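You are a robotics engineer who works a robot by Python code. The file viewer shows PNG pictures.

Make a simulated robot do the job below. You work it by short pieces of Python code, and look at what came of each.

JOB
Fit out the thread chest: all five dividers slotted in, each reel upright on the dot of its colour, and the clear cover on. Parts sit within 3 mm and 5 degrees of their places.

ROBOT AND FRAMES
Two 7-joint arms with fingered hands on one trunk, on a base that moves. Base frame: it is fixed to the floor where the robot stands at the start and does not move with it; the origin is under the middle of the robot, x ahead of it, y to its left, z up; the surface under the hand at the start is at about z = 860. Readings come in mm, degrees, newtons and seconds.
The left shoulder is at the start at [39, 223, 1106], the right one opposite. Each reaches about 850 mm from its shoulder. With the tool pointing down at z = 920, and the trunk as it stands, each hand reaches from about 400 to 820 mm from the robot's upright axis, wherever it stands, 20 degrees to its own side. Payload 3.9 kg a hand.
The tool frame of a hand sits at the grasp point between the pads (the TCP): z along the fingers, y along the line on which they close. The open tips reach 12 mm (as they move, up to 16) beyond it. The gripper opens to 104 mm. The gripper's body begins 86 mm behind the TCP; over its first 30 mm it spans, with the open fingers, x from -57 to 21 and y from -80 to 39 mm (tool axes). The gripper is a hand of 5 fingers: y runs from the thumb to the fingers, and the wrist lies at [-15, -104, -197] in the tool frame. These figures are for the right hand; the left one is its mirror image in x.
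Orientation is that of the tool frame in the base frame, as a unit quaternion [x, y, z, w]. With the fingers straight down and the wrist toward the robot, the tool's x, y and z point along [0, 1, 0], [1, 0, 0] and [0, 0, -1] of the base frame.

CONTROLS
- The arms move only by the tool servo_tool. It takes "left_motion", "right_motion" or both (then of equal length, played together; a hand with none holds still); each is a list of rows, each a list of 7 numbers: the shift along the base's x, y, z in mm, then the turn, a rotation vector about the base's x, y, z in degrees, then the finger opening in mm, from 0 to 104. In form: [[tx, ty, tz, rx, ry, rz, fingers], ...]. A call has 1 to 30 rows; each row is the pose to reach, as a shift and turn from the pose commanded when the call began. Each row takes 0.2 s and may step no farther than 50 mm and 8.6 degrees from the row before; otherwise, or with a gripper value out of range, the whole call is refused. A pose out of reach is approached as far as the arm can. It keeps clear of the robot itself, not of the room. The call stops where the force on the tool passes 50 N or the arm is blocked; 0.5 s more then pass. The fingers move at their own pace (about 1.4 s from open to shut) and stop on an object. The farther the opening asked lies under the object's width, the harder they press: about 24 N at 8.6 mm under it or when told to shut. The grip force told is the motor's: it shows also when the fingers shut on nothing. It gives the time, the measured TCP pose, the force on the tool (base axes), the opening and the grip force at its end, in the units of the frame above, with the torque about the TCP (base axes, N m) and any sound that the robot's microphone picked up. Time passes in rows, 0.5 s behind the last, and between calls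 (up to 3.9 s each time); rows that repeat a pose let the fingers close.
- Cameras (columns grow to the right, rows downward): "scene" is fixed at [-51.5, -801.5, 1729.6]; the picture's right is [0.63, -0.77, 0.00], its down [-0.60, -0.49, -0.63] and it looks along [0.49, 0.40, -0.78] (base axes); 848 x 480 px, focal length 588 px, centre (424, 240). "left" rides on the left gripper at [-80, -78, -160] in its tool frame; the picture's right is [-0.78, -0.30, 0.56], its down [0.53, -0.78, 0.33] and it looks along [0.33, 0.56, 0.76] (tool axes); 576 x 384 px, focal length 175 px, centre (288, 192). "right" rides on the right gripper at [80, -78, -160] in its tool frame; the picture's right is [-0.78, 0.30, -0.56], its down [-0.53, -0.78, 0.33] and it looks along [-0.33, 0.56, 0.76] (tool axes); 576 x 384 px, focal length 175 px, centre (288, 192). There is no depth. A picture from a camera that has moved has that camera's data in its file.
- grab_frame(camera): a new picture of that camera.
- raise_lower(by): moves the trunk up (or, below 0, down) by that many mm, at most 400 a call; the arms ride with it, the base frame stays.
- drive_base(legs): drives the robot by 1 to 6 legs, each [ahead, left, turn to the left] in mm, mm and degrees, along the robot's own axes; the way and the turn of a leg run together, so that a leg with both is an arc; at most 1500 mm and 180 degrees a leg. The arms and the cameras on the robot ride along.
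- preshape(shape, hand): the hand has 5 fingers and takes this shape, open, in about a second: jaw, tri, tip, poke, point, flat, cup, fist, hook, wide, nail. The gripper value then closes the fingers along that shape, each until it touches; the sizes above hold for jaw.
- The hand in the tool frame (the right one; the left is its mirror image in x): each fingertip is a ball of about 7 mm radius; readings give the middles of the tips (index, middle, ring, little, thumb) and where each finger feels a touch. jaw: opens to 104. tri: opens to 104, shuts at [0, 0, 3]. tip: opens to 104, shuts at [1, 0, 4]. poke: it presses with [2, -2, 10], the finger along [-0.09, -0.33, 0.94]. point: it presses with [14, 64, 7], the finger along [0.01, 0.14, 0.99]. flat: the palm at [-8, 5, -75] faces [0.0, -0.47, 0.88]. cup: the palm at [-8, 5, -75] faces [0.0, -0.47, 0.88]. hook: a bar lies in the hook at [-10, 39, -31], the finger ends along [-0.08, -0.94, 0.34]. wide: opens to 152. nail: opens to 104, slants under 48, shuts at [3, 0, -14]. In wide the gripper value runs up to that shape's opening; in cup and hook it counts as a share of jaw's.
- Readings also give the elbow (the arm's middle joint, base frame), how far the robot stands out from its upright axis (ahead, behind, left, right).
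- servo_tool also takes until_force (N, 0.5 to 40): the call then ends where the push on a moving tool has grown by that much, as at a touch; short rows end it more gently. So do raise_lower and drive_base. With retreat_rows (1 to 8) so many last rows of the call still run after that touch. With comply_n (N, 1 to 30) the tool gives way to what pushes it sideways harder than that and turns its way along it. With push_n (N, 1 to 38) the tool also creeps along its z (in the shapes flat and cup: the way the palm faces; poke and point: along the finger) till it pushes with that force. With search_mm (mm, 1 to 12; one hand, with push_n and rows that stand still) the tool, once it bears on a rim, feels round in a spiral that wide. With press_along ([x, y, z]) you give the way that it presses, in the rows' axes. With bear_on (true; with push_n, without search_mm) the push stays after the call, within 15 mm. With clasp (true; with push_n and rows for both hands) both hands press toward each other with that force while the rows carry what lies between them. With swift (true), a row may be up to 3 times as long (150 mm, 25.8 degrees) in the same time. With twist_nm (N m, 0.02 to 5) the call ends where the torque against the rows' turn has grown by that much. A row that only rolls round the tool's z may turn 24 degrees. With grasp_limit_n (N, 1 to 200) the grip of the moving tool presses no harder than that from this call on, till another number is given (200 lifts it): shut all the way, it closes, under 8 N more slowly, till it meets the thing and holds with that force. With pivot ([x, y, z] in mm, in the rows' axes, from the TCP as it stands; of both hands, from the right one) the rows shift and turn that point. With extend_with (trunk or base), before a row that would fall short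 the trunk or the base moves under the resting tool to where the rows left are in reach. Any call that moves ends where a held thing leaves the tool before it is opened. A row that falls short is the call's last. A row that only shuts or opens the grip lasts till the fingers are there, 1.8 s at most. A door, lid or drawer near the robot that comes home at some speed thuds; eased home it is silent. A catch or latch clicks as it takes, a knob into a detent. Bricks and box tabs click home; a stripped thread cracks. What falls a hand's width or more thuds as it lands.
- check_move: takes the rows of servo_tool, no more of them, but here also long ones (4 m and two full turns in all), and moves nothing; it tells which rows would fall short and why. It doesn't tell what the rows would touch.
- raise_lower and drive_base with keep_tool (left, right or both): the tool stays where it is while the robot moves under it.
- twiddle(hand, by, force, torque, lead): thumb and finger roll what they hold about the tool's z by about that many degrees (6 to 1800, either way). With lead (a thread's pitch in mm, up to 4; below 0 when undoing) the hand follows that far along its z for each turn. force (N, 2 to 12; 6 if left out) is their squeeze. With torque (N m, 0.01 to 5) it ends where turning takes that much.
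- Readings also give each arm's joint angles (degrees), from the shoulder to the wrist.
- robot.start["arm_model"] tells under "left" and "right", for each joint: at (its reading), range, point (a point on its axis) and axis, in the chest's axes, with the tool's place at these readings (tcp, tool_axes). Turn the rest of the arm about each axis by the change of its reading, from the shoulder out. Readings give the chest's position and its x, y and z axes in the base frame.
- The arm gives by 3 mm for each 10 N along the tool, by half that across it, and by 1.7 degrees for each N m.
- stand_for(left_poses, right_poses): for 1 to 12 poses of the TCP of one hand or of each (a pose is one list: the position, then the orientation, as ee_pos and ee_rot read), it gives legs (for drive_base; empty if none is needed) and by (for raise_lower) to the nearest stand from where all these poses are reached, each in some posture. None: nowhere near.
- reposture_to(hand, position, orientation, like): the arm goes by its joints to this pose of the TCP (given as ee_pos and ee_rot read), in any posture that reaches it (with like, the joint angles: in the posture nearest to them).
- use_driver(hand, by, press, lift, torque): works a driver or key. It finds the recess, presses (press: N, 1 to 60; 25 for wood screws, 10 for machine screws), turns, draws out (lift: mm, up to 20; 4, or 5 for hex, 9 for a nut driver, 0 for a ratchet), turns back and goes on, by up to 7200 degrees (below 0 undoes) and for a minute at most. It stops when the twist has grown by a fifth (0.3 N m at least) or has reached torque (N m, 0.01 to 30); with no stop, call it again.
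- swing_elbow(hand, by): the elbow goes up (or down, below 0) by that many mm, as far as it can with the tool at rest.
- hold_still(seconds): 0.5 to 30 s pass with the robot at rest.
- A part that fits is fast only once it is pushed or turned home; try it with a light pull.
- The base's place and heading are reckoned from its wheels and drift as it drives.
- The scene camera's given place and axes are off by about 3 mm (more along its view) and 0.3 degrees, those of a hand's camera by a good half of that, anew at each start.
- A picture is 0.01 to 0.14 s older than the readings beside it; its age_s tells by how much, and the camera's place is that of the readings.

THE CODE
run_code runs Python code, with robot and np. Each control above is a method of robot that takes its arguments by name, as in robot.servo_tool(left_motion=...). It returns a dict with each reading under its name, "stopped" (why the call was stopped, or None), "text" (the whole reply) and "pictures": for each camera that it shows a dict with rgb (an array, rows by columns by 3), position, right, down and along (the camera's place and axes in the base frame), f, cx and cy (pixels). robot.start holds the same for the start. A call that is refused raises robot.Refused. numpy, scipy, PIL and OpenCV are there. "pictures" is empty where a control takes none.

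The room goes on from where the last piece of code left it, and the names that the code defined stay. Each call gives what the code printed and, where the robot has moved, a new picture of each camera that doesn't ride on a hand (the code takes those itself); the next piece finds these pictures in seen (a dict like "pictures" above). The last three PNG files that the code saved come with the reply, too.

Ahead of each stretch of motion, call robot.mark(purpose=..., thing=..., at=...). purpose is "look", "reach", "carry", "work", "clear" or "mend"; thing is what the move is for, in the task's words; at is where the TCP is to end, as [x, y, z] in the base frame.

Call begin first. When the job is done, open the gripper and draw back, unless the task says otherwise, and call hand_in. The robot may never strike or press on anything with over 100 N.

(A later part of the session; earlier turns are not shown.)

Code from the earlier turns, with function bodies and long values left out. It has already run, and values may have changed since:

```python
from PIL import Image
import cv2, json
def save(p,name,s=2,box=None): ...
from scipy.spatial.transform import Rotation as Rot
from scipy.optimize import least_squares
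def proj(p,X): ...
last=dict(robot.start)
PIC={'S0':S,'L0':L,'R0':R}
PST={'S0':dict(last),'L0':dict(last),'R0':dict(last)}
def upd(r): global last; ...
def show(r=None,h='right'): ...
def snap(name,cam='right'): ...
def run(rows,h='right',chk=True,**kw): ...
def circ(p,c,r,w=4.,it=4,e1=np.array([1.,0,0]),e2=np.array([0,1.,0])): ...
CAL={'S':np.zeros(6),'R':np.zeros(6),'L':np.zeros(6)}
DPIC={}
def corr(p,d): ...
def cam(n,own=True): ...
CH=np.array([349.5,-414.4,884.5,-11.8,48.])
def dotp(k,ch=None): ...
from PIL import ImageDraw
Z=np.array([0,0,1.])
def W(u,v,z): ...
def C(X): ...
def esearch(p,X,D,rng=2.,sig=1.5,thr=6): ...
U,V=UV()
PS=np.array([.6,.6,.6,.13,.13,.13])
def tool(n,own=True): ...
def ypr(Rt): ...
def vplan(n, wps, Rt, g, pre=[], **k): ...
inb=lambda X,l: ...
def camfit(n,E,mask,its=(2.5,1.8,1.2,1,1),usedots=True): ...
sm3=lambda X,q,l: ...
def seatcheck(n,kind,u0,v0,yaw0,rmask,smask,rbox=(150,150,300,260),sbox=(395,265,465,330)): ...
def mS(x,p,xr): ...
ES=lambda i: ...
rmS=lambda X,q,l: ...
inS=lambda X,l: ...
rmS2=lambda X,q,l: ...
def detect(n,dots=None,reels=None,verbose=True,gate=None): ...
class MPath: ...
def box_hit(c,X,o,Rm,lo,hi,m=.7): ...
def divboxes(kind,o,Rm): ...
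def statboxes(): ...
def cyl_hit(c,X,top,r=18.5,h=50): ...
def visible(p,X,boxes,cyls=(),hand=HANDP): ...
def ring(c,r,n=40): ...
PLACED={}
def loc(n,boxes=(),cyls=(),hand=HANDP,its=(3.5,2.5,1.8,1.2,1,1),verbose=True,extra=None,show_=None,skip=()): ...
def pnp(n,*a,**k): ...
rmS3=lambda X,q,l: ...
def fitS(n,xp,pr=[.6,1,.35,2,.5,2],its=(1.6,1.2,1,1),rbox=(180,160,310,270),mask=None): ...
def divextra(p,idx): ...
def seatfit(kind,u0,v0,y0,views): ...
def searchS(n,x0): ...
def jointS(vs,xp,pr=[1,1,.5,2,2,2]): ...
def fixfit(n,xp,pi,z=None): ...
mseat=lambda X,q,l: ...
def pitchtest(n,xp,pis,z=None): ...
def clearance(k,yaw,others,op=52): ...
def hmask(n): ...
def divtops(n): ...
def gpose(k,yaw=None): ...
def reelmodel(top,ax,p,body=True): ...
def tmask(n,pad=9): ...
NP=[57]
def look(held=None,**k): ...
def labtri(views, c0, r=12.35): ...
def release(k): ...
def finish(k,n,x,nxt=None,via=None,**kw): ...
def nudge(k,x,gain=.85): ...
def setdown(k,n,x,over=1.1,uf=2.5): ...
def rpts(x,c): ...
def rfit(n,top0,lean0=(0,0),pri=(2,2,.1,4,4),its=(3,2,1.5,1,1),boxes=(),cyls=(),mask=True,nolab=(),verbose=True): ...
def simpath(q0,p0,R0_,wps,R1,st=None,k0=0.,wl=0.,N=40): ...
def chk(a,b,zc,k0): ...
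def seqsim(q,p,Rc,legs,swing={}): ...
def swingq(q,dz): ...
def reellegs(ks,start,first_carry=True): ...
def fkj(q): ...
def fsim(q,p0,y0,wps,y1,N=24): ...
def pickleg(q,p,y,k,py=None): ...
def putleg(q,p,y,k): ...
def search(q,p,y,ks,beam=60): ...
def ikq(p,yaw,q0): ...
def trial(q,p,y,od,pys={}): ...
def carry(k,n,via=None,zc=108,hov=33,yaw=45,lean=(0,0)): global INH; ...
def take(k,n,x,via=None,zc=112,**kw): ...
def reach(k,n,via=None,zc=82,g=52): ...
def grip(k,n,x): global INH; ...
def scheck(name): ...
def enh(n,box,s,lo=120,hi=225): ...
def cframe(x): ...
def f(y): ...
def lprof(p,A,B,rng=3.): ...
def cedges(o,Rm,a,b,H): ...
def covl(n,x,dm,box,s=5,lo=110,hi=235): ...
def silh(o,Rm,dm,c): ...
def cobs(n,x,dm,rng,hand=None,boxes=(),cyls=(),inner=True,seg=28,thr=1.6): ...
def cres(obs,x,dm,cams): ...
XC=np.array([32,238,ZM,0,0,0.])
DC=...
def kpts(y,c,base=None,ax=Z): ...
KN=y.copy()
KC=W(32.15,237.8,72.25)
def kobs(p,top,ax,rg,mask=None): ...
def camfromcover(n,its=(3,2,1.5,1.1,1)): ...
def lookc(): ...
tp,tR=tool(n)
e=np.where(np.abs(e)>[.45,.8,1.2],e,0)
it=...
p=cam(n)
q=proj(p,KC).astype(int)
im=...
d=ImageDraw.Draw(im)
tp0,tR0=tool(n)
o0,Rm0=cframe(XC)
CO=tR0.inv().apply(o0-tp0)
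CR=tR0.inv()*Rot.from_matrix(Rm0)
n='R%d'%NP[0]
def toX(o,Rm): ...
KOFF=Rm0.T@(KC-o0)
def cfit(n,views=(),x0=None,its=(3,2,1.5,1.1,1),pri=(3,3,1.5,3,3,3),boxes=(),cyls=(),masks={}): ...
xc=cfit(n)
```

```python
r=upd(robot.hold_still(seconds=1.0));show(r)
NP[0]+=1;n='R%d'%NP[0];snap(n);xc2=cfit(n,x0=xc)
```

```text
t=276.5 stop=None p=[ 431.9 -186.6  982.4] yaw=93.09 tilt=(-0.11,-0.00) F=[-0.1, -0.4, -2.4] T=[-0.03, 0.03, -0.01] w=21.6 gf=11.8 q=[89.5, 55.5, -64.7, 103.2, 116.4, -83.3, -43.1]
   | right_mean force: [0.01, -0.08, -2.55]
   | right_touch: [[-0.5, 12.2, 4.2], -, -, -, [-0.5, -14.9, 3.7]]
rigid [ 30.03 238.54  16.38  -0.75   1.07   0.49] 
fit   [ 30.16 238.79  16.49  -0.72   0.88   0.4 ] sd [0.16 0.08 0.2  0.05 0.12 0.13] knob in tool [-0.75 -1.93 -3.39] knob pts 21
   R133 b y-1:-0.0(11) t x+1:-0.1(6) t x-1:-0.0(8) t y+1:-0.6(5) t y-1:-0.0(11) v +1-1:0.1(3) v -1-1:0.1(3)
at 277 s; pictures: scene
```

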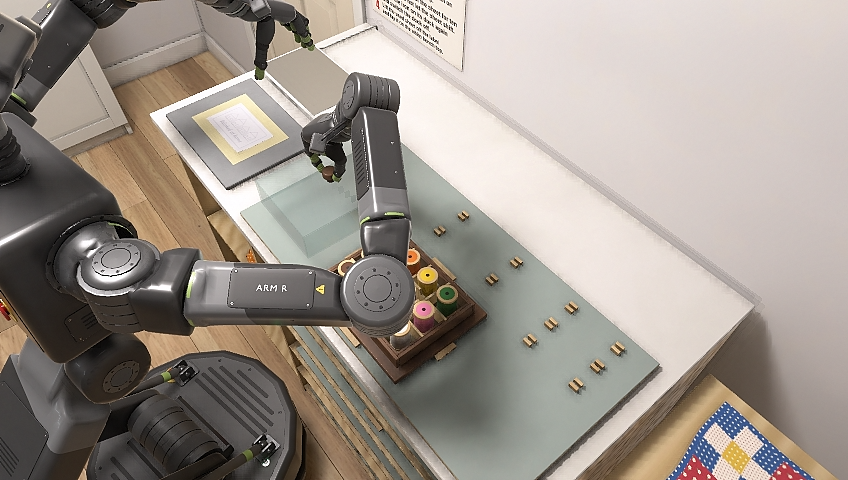

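```python
tp,tR=tool(n);o,Rm=cframe(xc2);CO=tR.inv().apply(o-tp);CR=tR.inv()*Rot.from_matrix(Rm)
Rt=Rot.from_euler('z',-90-xc2[3],degrees=True)*tR
T=W(0,0,40)-Rt.apply(CO);c0=C(tp);c1=C(T);zc=c0[2]+69-xc2[2];print(c0,c1,zc,ypr(Rt))
s=fsim(last['right_joint angles'],tp,105,[W(c0[0],c0[1],zc),W(c1[0],c1[1],zc),T],ypr(Rt)[0]);print(s)
rows=vplan(n,[W(c0[0],c0[1],zc),W(c1[0],c1[1],zc),T],Rt,0,vmax=26,wmax=6.5,blend=16,rspan=(.15,.88));print(len(rows))
run(rows)
```

```text
[ 30.1 240.6  98.2] [  1.8   0.1 121.7] 150.7084019966598 [15.83, -0.05, 0.15]
(array([ 96.2, 103. , -65.9, 126.7,  91.3, -74.5,  21.9]), np.float64(17.251782033441074), np.float64(200.41550342864014), np.float64(200.41550342864014), array([-330. , -202.6,  219.6]))
26
t=282.0 stop=None p=[ 354.8 -417.5 1007.8] yaw=4.13 tilt=(-0.08,0.08) F=[0.6, -0.5, -3.8] T=[0.01, -0.01, -0.02] w=20.8 gf=11.5 q=[93.2, 103.2, -63.3, 126.7, 91.7, -73.7, 21.7]
   | right_touch: [[-1.4, 12.2, 4.1], -, -, -, [-1.5, -14.1, 2.7]]
   | right joints allow a turn about the tool's z of: [60.0, -120.0]
at 282 s; pictures: scene
```

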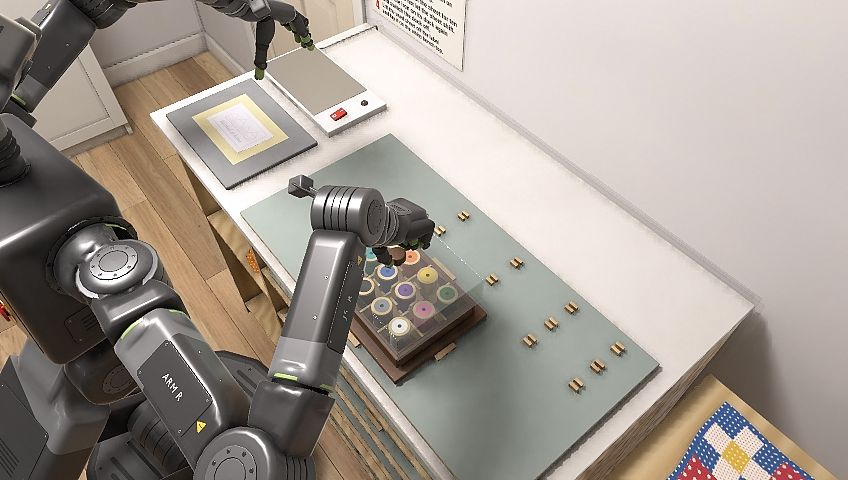

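```python
def savg(name,m=5):
    fr=[robot.grab_frame(camera='scene')['pictures']['scene'] for i in range(m)];PIC[name]=dict(fr[0]);PIC[name]['rgb']=np.mean([np.asarray(f['rgb']).astype(np.float32) for f in fr],0)
def ravg(m=4):
    NP[0]+=1;n='R%d'%NP[0];snap(n);fr=[np.asarray(PIC[n]['rgb']).astype(np.float32)]+[np.asarray(robot.grab_frame(camera='right')['pictures']['right']['rgb']).astype(np.float32) for i in range(m-1)]
    PIC[n]=dict(PIC[n]);PIC[n]['rgb']=np.mean(fr,0);return n
n=ravg();savg('S134')
for k in ('black','grey','white'):
    o=circ(cam('S134'),PLACED[k],12.35,2.5)
    if o: print(k,(C(o[0])-C(dotp(k)))[:2],o[1:])
loc(n,hand=hmask(n),extra=divtops(n),show_=(100,110,400,384))
save(PIC[n],'a.png',5,(100,110,400,384));save(PIC['S134'],'b.png',7,(320,200,510,395))
```

```text
black [0.8 0.4] (np.float64(12.159784799435), np.int64(45), np.float64(0.19117497372900338))
grey [ 0.7 -0.4] (np.float64(12.539904135208857), np.int64(72), np.float64(0.16481778266217706))
white [-0.2  0.2] (np.float64(12.502836770854596), np.int64(72), np.float64(0.18958282348027833))
R134 d [ 0.29  0.06 -1.86 -0.31 -0.02 -0.15] n 390 med 0.1 tool [  2.8   -1.82 122.39] [16.03, -0.31, -0.13]
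at 282 s; pictures: c.png, a.png, b.png
```

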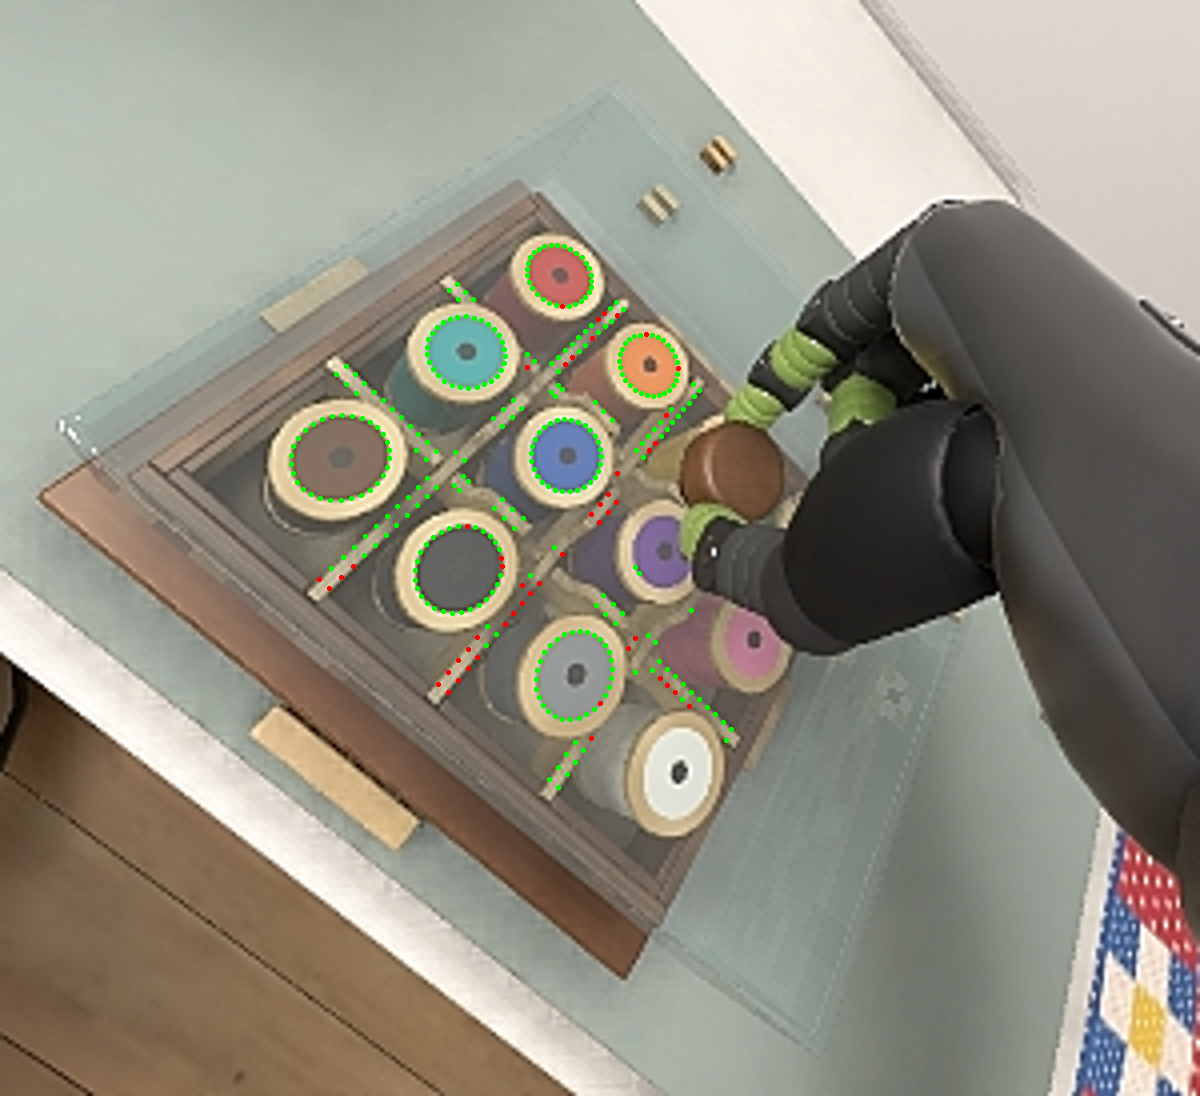

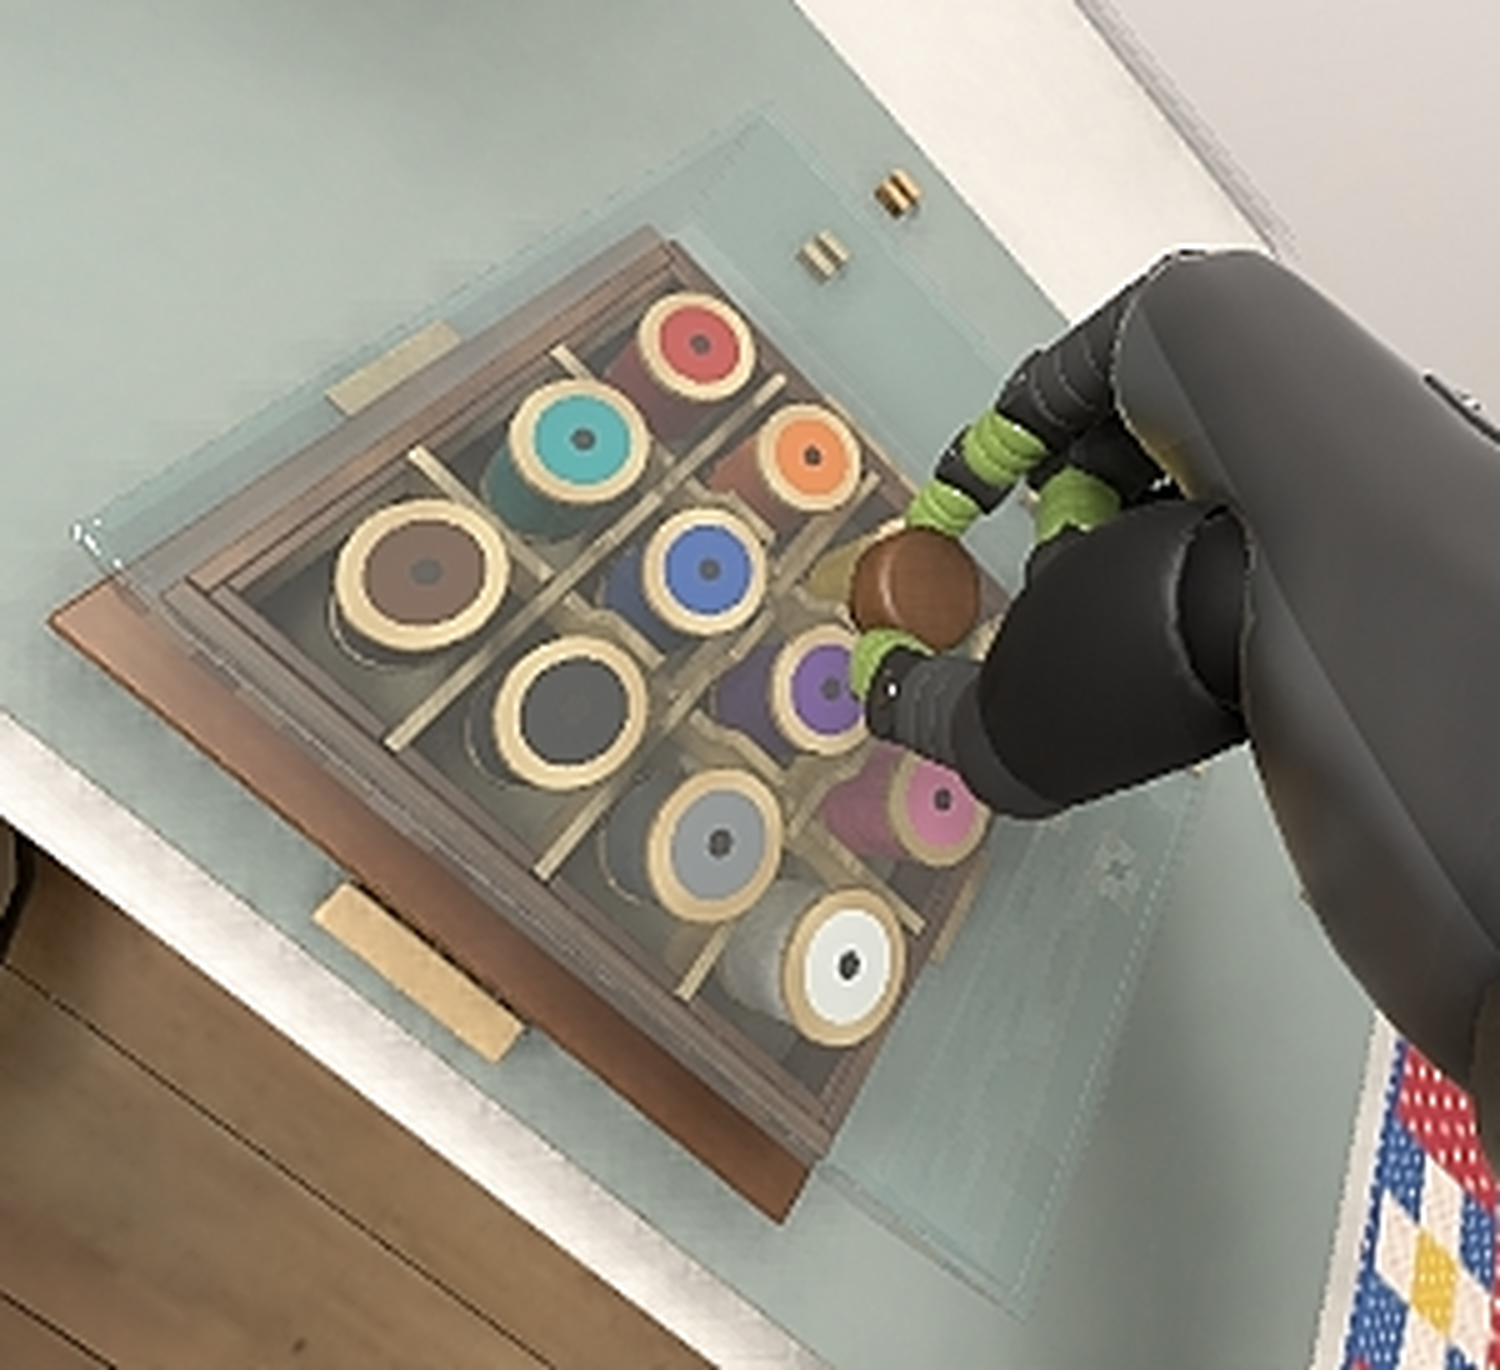

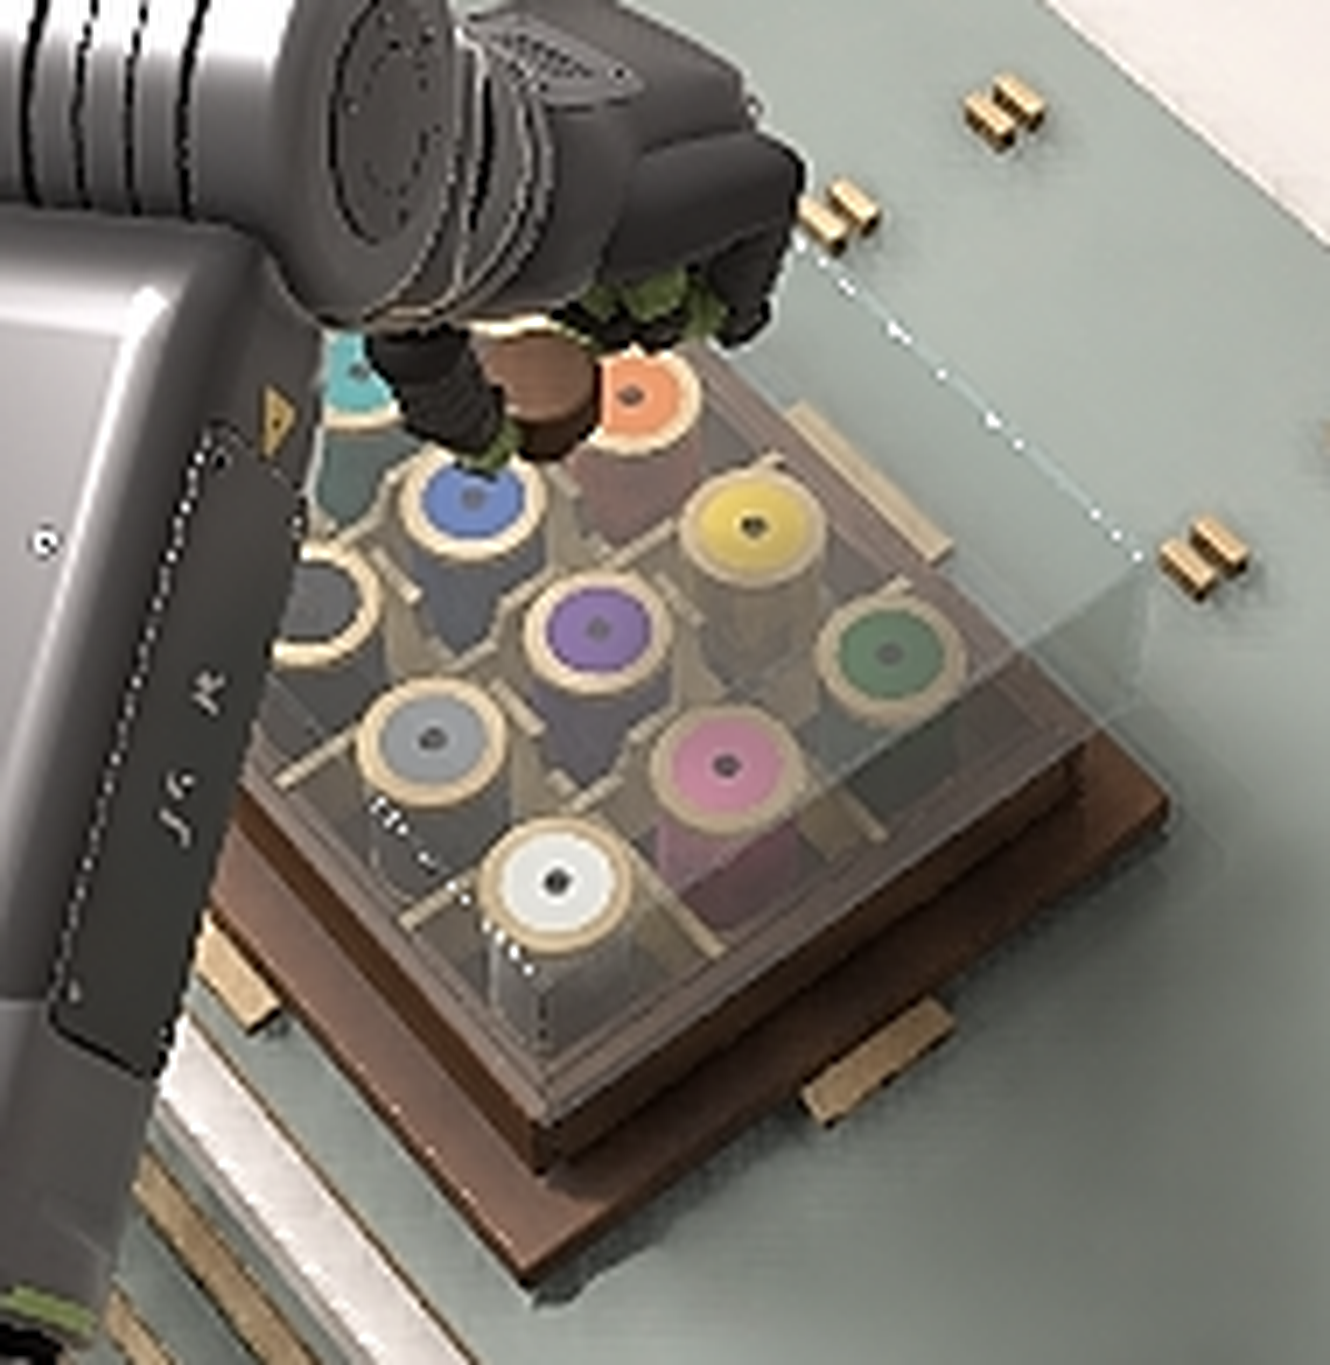

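```python
class SM:
    def __init__(s,pts):
        s.m=np.zeros((500,870),np.uint8);cv2.fillPoly(s.m,[np.array(pts,np.int32)],1)
    def contains_points(s,q):
        q=np.clip(np.round(q).astype(int),0,[869,499]);return s.m[q[:,1],q[:,0]]>0
smask=SM([(280,170),(400,185),(440,215),(436,252),(405,268),(372,262),(352,340),(340,400),(270,400)])
xa=cfit(n,its=(4,3,2,1.5,1.1,1));xb=cfit(n,views=['S134'],x0=xa,masks={'S134':smask},its=(2.5,2,1.5,1.1,1))
covl(n,xb,DC,(100,110,400,384),4.5,50,230).save('a.png');covl('S134',xb,DC,(320,200,510,395),7,50,230).save('b.png')
```

```text
rigid [  0.65  -2.32  40.69 -89.8    0.68  -0.59] 
fit   [  0.18  -3.6   41.28 -89.57   1.31   0.08] sd [0.08 0.17 0.2  0.05 0.13 0.18] knob in tool [-1.15 -1.57 -3.97] knob pts 20
   R134 b y-1:-0.0(11) t x+1:-0.3(6) t x-1:-0.1(8) t y+1:0.1(5) t y-1:-0.0(11) v +1-1:0.1(3) v -1-1:-0.0(3)
rigid [  0.18  -3.6   41.28 -89.57   1.31   0.08] 
fit   [  0.12  -3.25  40.63 -89.56   1.51  -0.47] sd [0.08 0.12 0.16 0.05 0.13 0.12] knob in tool [-1.67 -1.47 -3.32] knob pts 20
   R134 b y-1:-0.1(11) t x+1:0.0(6) t x-1:0.1(8) t y+1:0.3(5) t y-1:0.1(11) v +1-1:0.1(3) v -1-1:-0.1(3)
   S134 b x+1:0.2(7) b y-1:0.0(4) t x+1:0.3(6) t y+1:-0.5(4) t y-1:0.1(3) v +1+1:0.3(2)
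at 282 s; pictures: a.png, b.png
```

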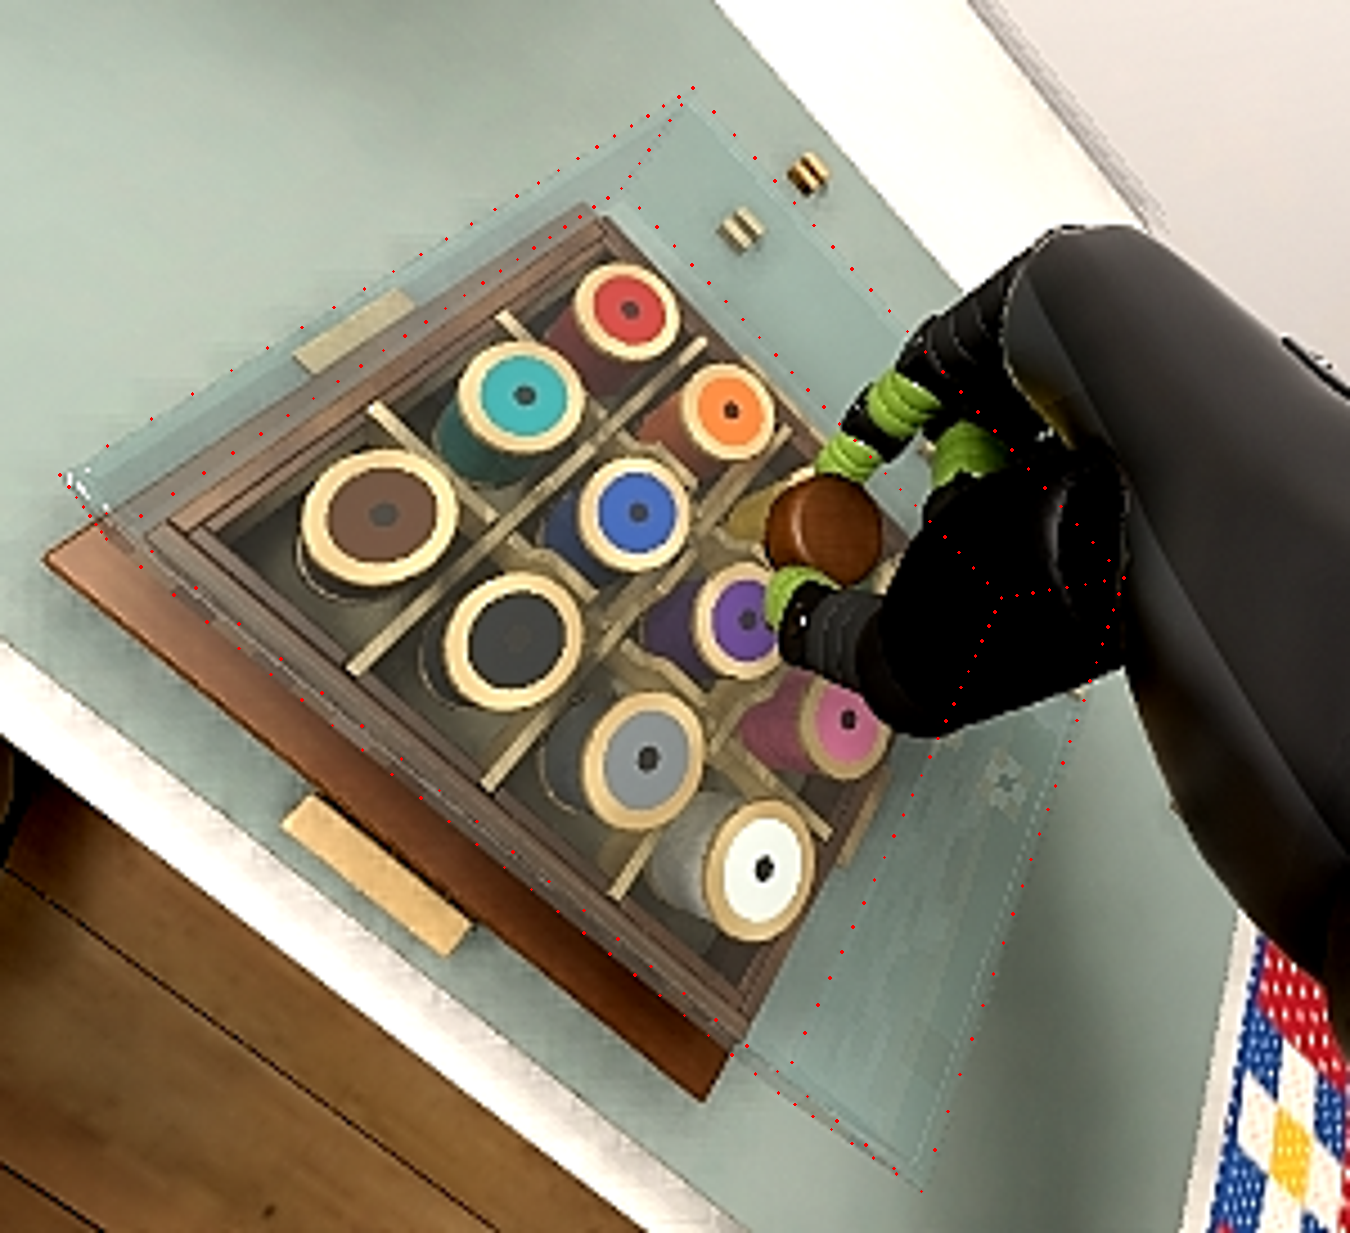

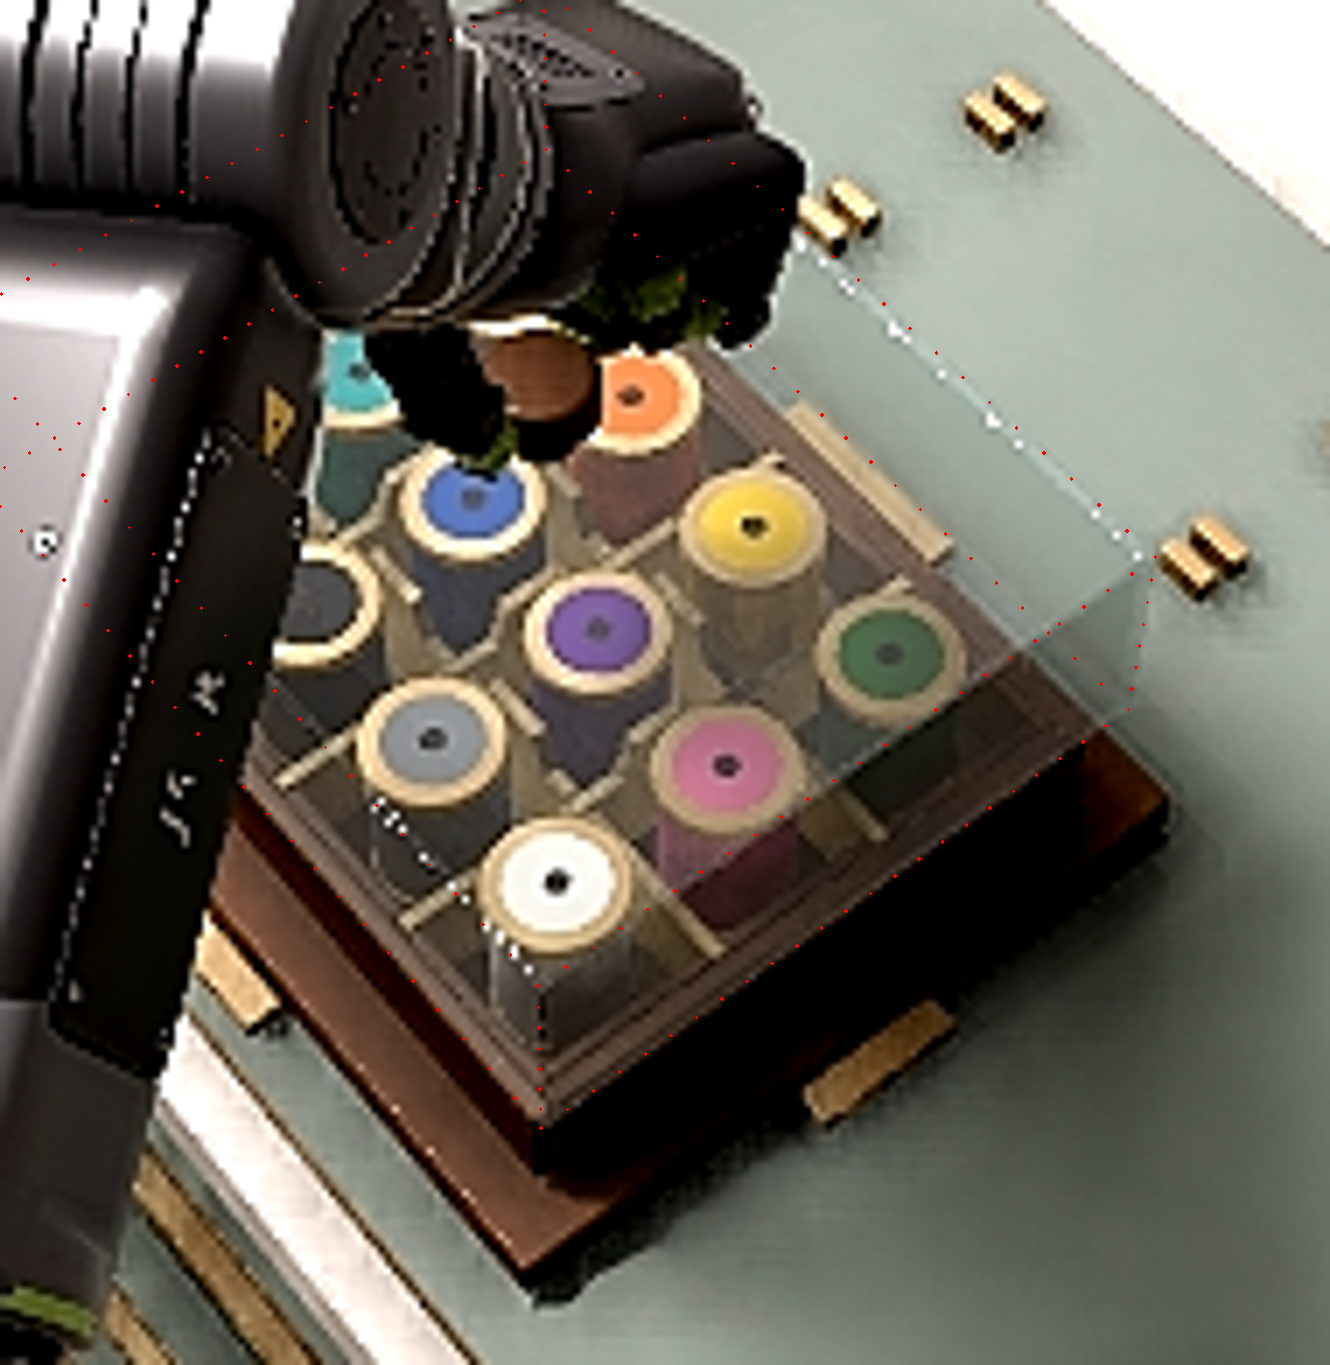

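```python
def cmove(n,x,tgt,fr=((.5,.2),(.9,.6),(1,1)),**kw):
    tp,tR=tool(n);o,Rm=cframe(x);o1,R1=cframe(tgt);dR=Rot.from_matrix(R1@Rm.T)
    d=o1+dR.apply(tp-o)-tp;rv=np.degrees(dR.as_rotvec());print('shift',d,'turn',rv)
    return run([[d[0]*a,d[1]*a,d[2]*b,*(rv*a),0] for a,b in fr],**kw)
def cmeas():
    global CO,CR
    n=ravg(3);sn='S'+n[1:];savg(sn,3)
    loc(n,hand=hmask(n),extra=divtops(n))
    xa=cfit(n,its=(3,2,1.5,1.1,1));xb=cfit(n,views=[sn],x0=xa,masks={sn:smask},its=(2,1.5,1.1,1))
    tp,tR=tool(n);o,Rm=cframe(xb);CO=tR.inv().apply(o-tp);CR=tR.inv()*Rot.from_matrix(Rm)
    covl(n,xb,DC,(100,110,400,384),4,50,230).save('a.png');covl(sn,xb,DC,(320,200,510,395),6,50,230).save('b.png');return n,xb
tp,tR=tool(n);o,Rm=cframe(xb);CO=tR.inv().apply(o-tp);CR=tR.inv()*Rot.from_matrix(Rm)
xm=(xa+2*xb)/3
cmove(n,xm,[0,0,32,-90,0,0]);n,xb=cmeas()
```

```text
shift [-1.4  4.1 -8.8] turn [-0.6 -1.3 -0.4]
t=282.9 stop=None p=[ 352.1 -414.2  997.9] yaw=3.57 tilt=(1.06,-0.21) F=[0.8, -0.7, -2.8] T=[0.02, 0.0, 0.0] w=20.8 gf=12.1 q=[92.5, 104.7, -64.6, 129.2, 89.4, -70.8, 23.5]
   | right_touch: [[-0.1, 11.7, 4.5], -, -, -, [-1.0, -15.0, 3.4]]
   | right joints allow a turn about the tool's z of: [60.0, -120.0]
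R135 d [ 0.3  -1.41 -1.1  -0.25  0.09 -0.11] n 375 med 0.103 tool [  0.09   1.5  113.12] [15.43, 1.1, -0.34]
rigid [ -0.59  -0.21  31.33 -90.16   0.09  -0.27] 
fit   [ -0.57  -0.38  31.81 -90.32  -0.17   0.09] sd [0.08 0.15 0.18 0.04 0.12 0.16] knob in tool [-1.21 -1.72 -3.8 ] knob pts 20
   R135 b y-1:-0.0(11) t x+1:-0.1(6) t x-1:-0.0(8) t y+1:0.1(5) t y-1:-0.1(11) v +1-1:0.0(3) v -1-1:-0.1(3)
rigid [ -0.57  -0.38  31.81 -90.32  -0.17   0.09] 
fit   [ -0.55  -0.38  31.66 -90.29  -0.12   0.02] sd [0.08 0.15 0.17 0.04 0.12 0.16] knob in tool [-1.34 -1.66 -3.65] knob pts 20
   R135 b y-1:0.0(11) t x+1:0.0(6) t x-1:0.0(8) t y+1:0.2(5) t y-1:0.1(11) v +1-1:0.1(3) v -1-1:-0.1(3)
   S135 b x+1:0.1(7) b y-1:-0.2(4) t x+1:0.5(6) t y+1:0.2(4) t y-1:-0.3(3) v +1+1:0.0(2)
at 283 s; pictures: scene, a.png, b.png
```

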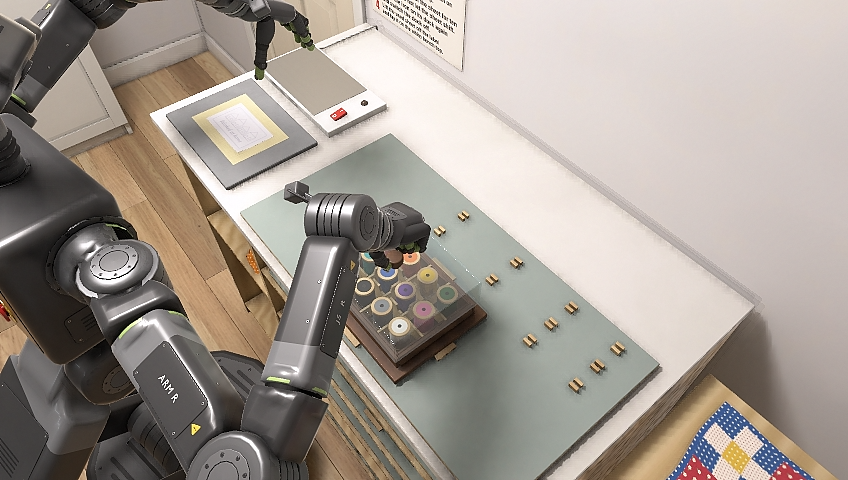

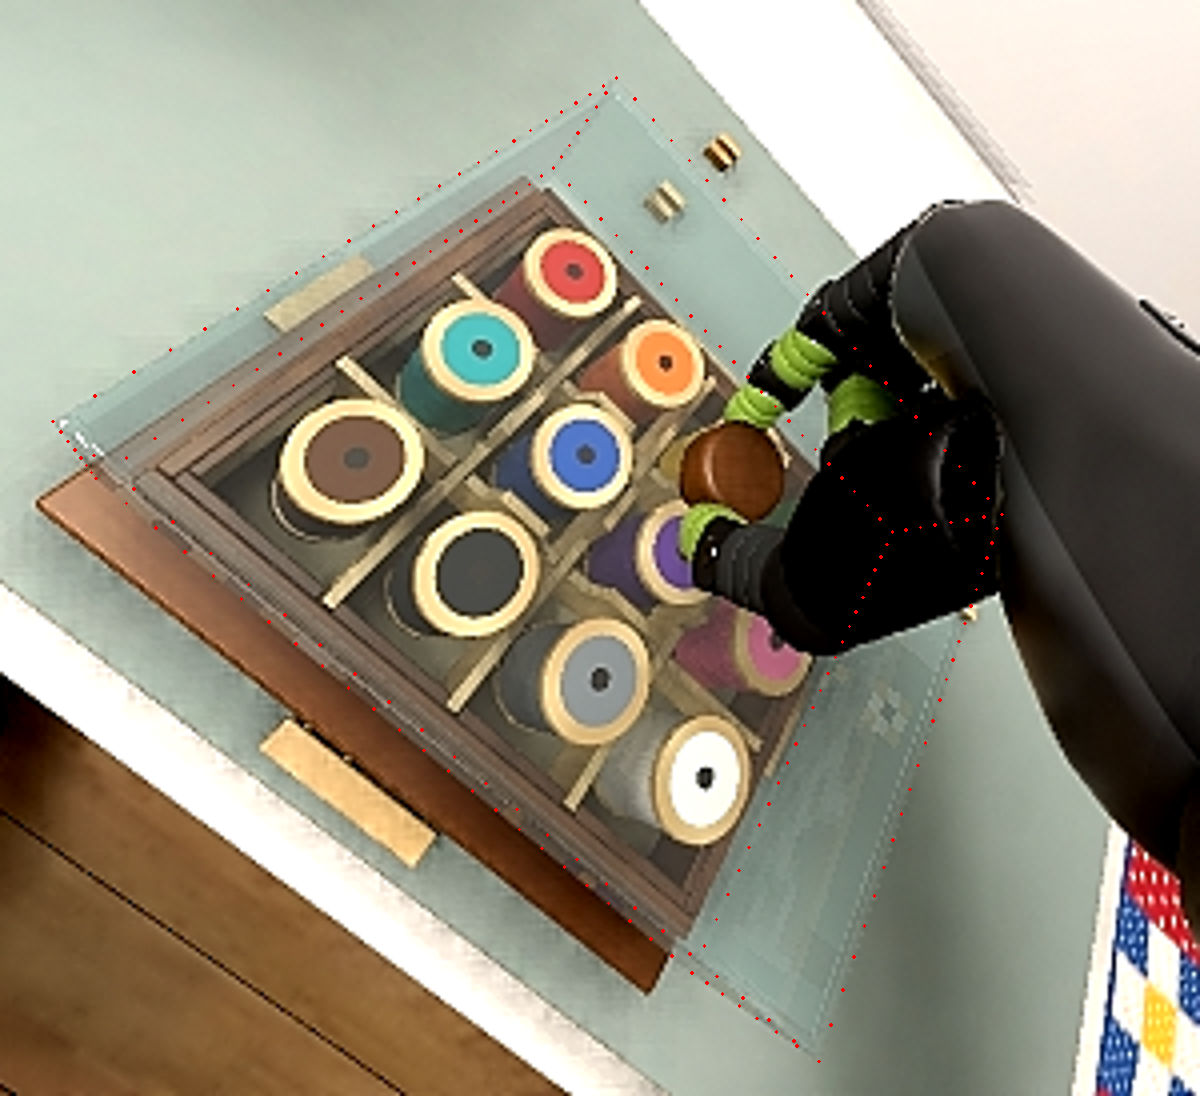

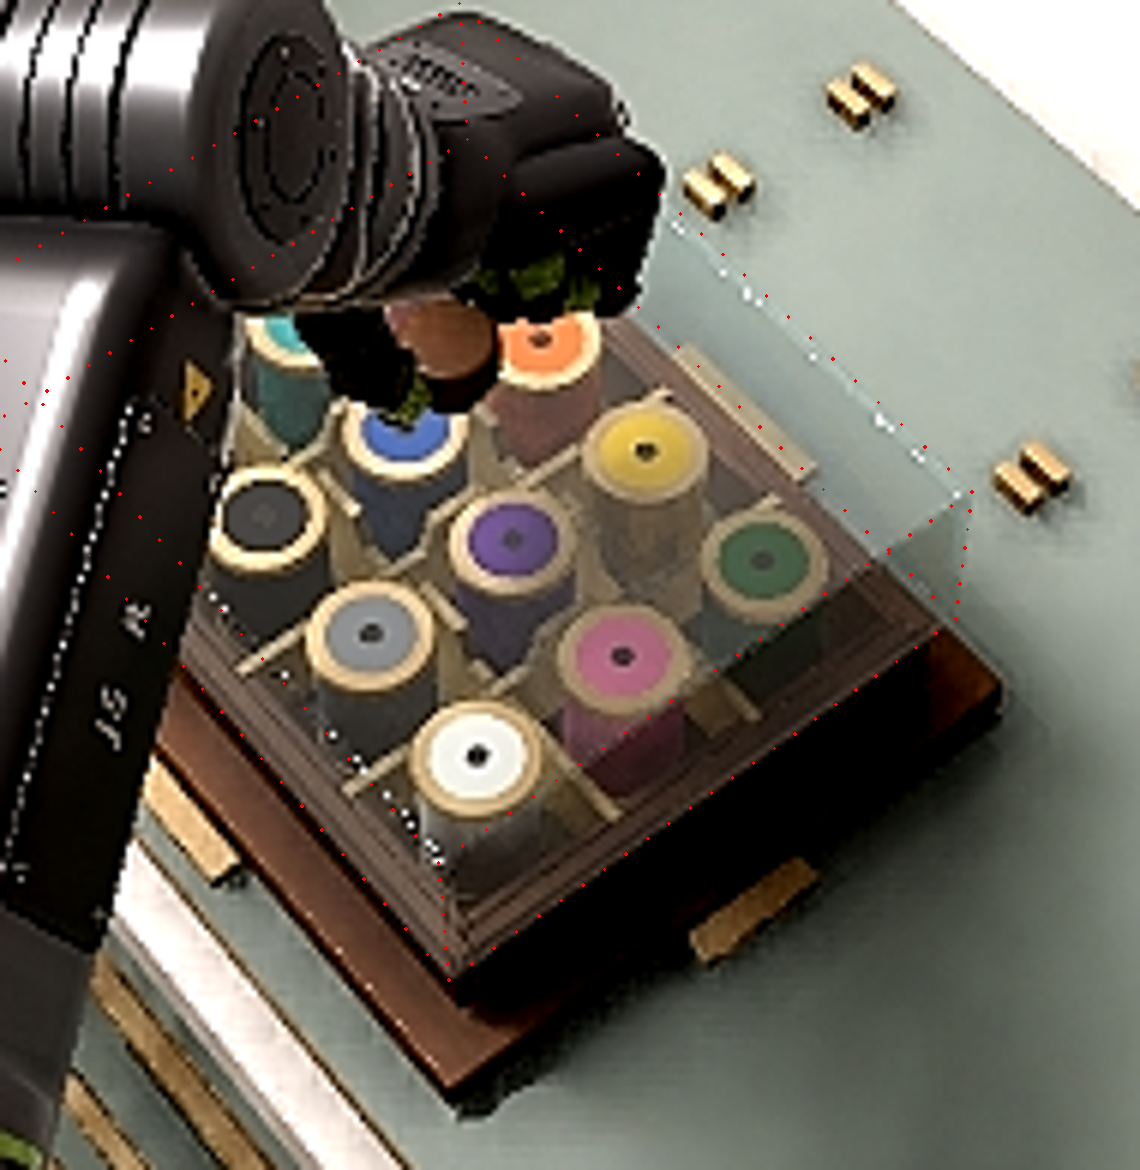

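```python
cmove(n,xb,[0,0,20,-90,0,0],fr=((.8,.1),(1,.25),(1,.42),(1,.6),(1,.8),(1,1)),until_force=2.2);n,xb=cmeas()
```

```text
shift [  0.8   0.2 -11.7] turn [0.  0.1 0.3]
t=284.5 stop=None p=[ 353.  -414.   986.2] yaw=3.57 tilt=(1.06,-0.21) F=[0.2, -0.1, -2.0] T=[0.05, 0.03, 0.01] w=20.8 gf=12.1 q=[91.4, 105.4, -66.3, 129.8, 88.0, -68.4, 23.7]
   | right_touch: [[-0.3, 12.4, 3.5], -, -, -, [-1.4, -13.6, 2.7]]
   | right joints allow a turn about the tool's z of: [60.0, -120.0]
R136 d [ 0.09 -0.69  0.61 -0.28  0.05  0.  ] n 359 med 0.101 tool [  0.87   1.47 101.66] [15.45, 1.09, -0.24]
rigid [  0.21  -0.27  20.2  -90.27  -0.11  -0.07] 
fit   [  0.16  -0.44  20.31 -90.14  -0.14   0.11] sd [0.08 0.13 0.15 0.04 0.12 0.13] knob in tool [-1.23 -1.72 -3.76] knob pts 20
   R136 b y-1:0.1(11) t x+1:-0.0(6) t x-1:-0.1(8) t y+1:0.1(5) t y-1:-0.0(11) v +1-1:-0.0(3) v -1-1:-0.1(3)
rigid [  0.16  -0.44  20.31 -90.14  -0.14   0.11] 
fit   [  0.17  -0.47  20.19 -90.13  -0.09   0.06] sd [0.07 0.12 0.13 0.04 0.11 0.11] knob in tool [-1.34 -1.68 -3.65] knob pts 20
   R136 b y-1:0.1(11) t x+1:-0.0(6) t x-1:-0.0(8) t y+1:0.1(5) t y-1:0.0(11) v +1-1:0.1(3) v -1-1:-0.1(3)
   S136 b x+1:0.1(7) b y-1:-0.5(4) t x+1:0.2(6) t y+1:-0.2(4) t y-1:-0.4(3) v +1+1:0.0(2)
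at 285 s; pictures: scene, a.png, b.png
```

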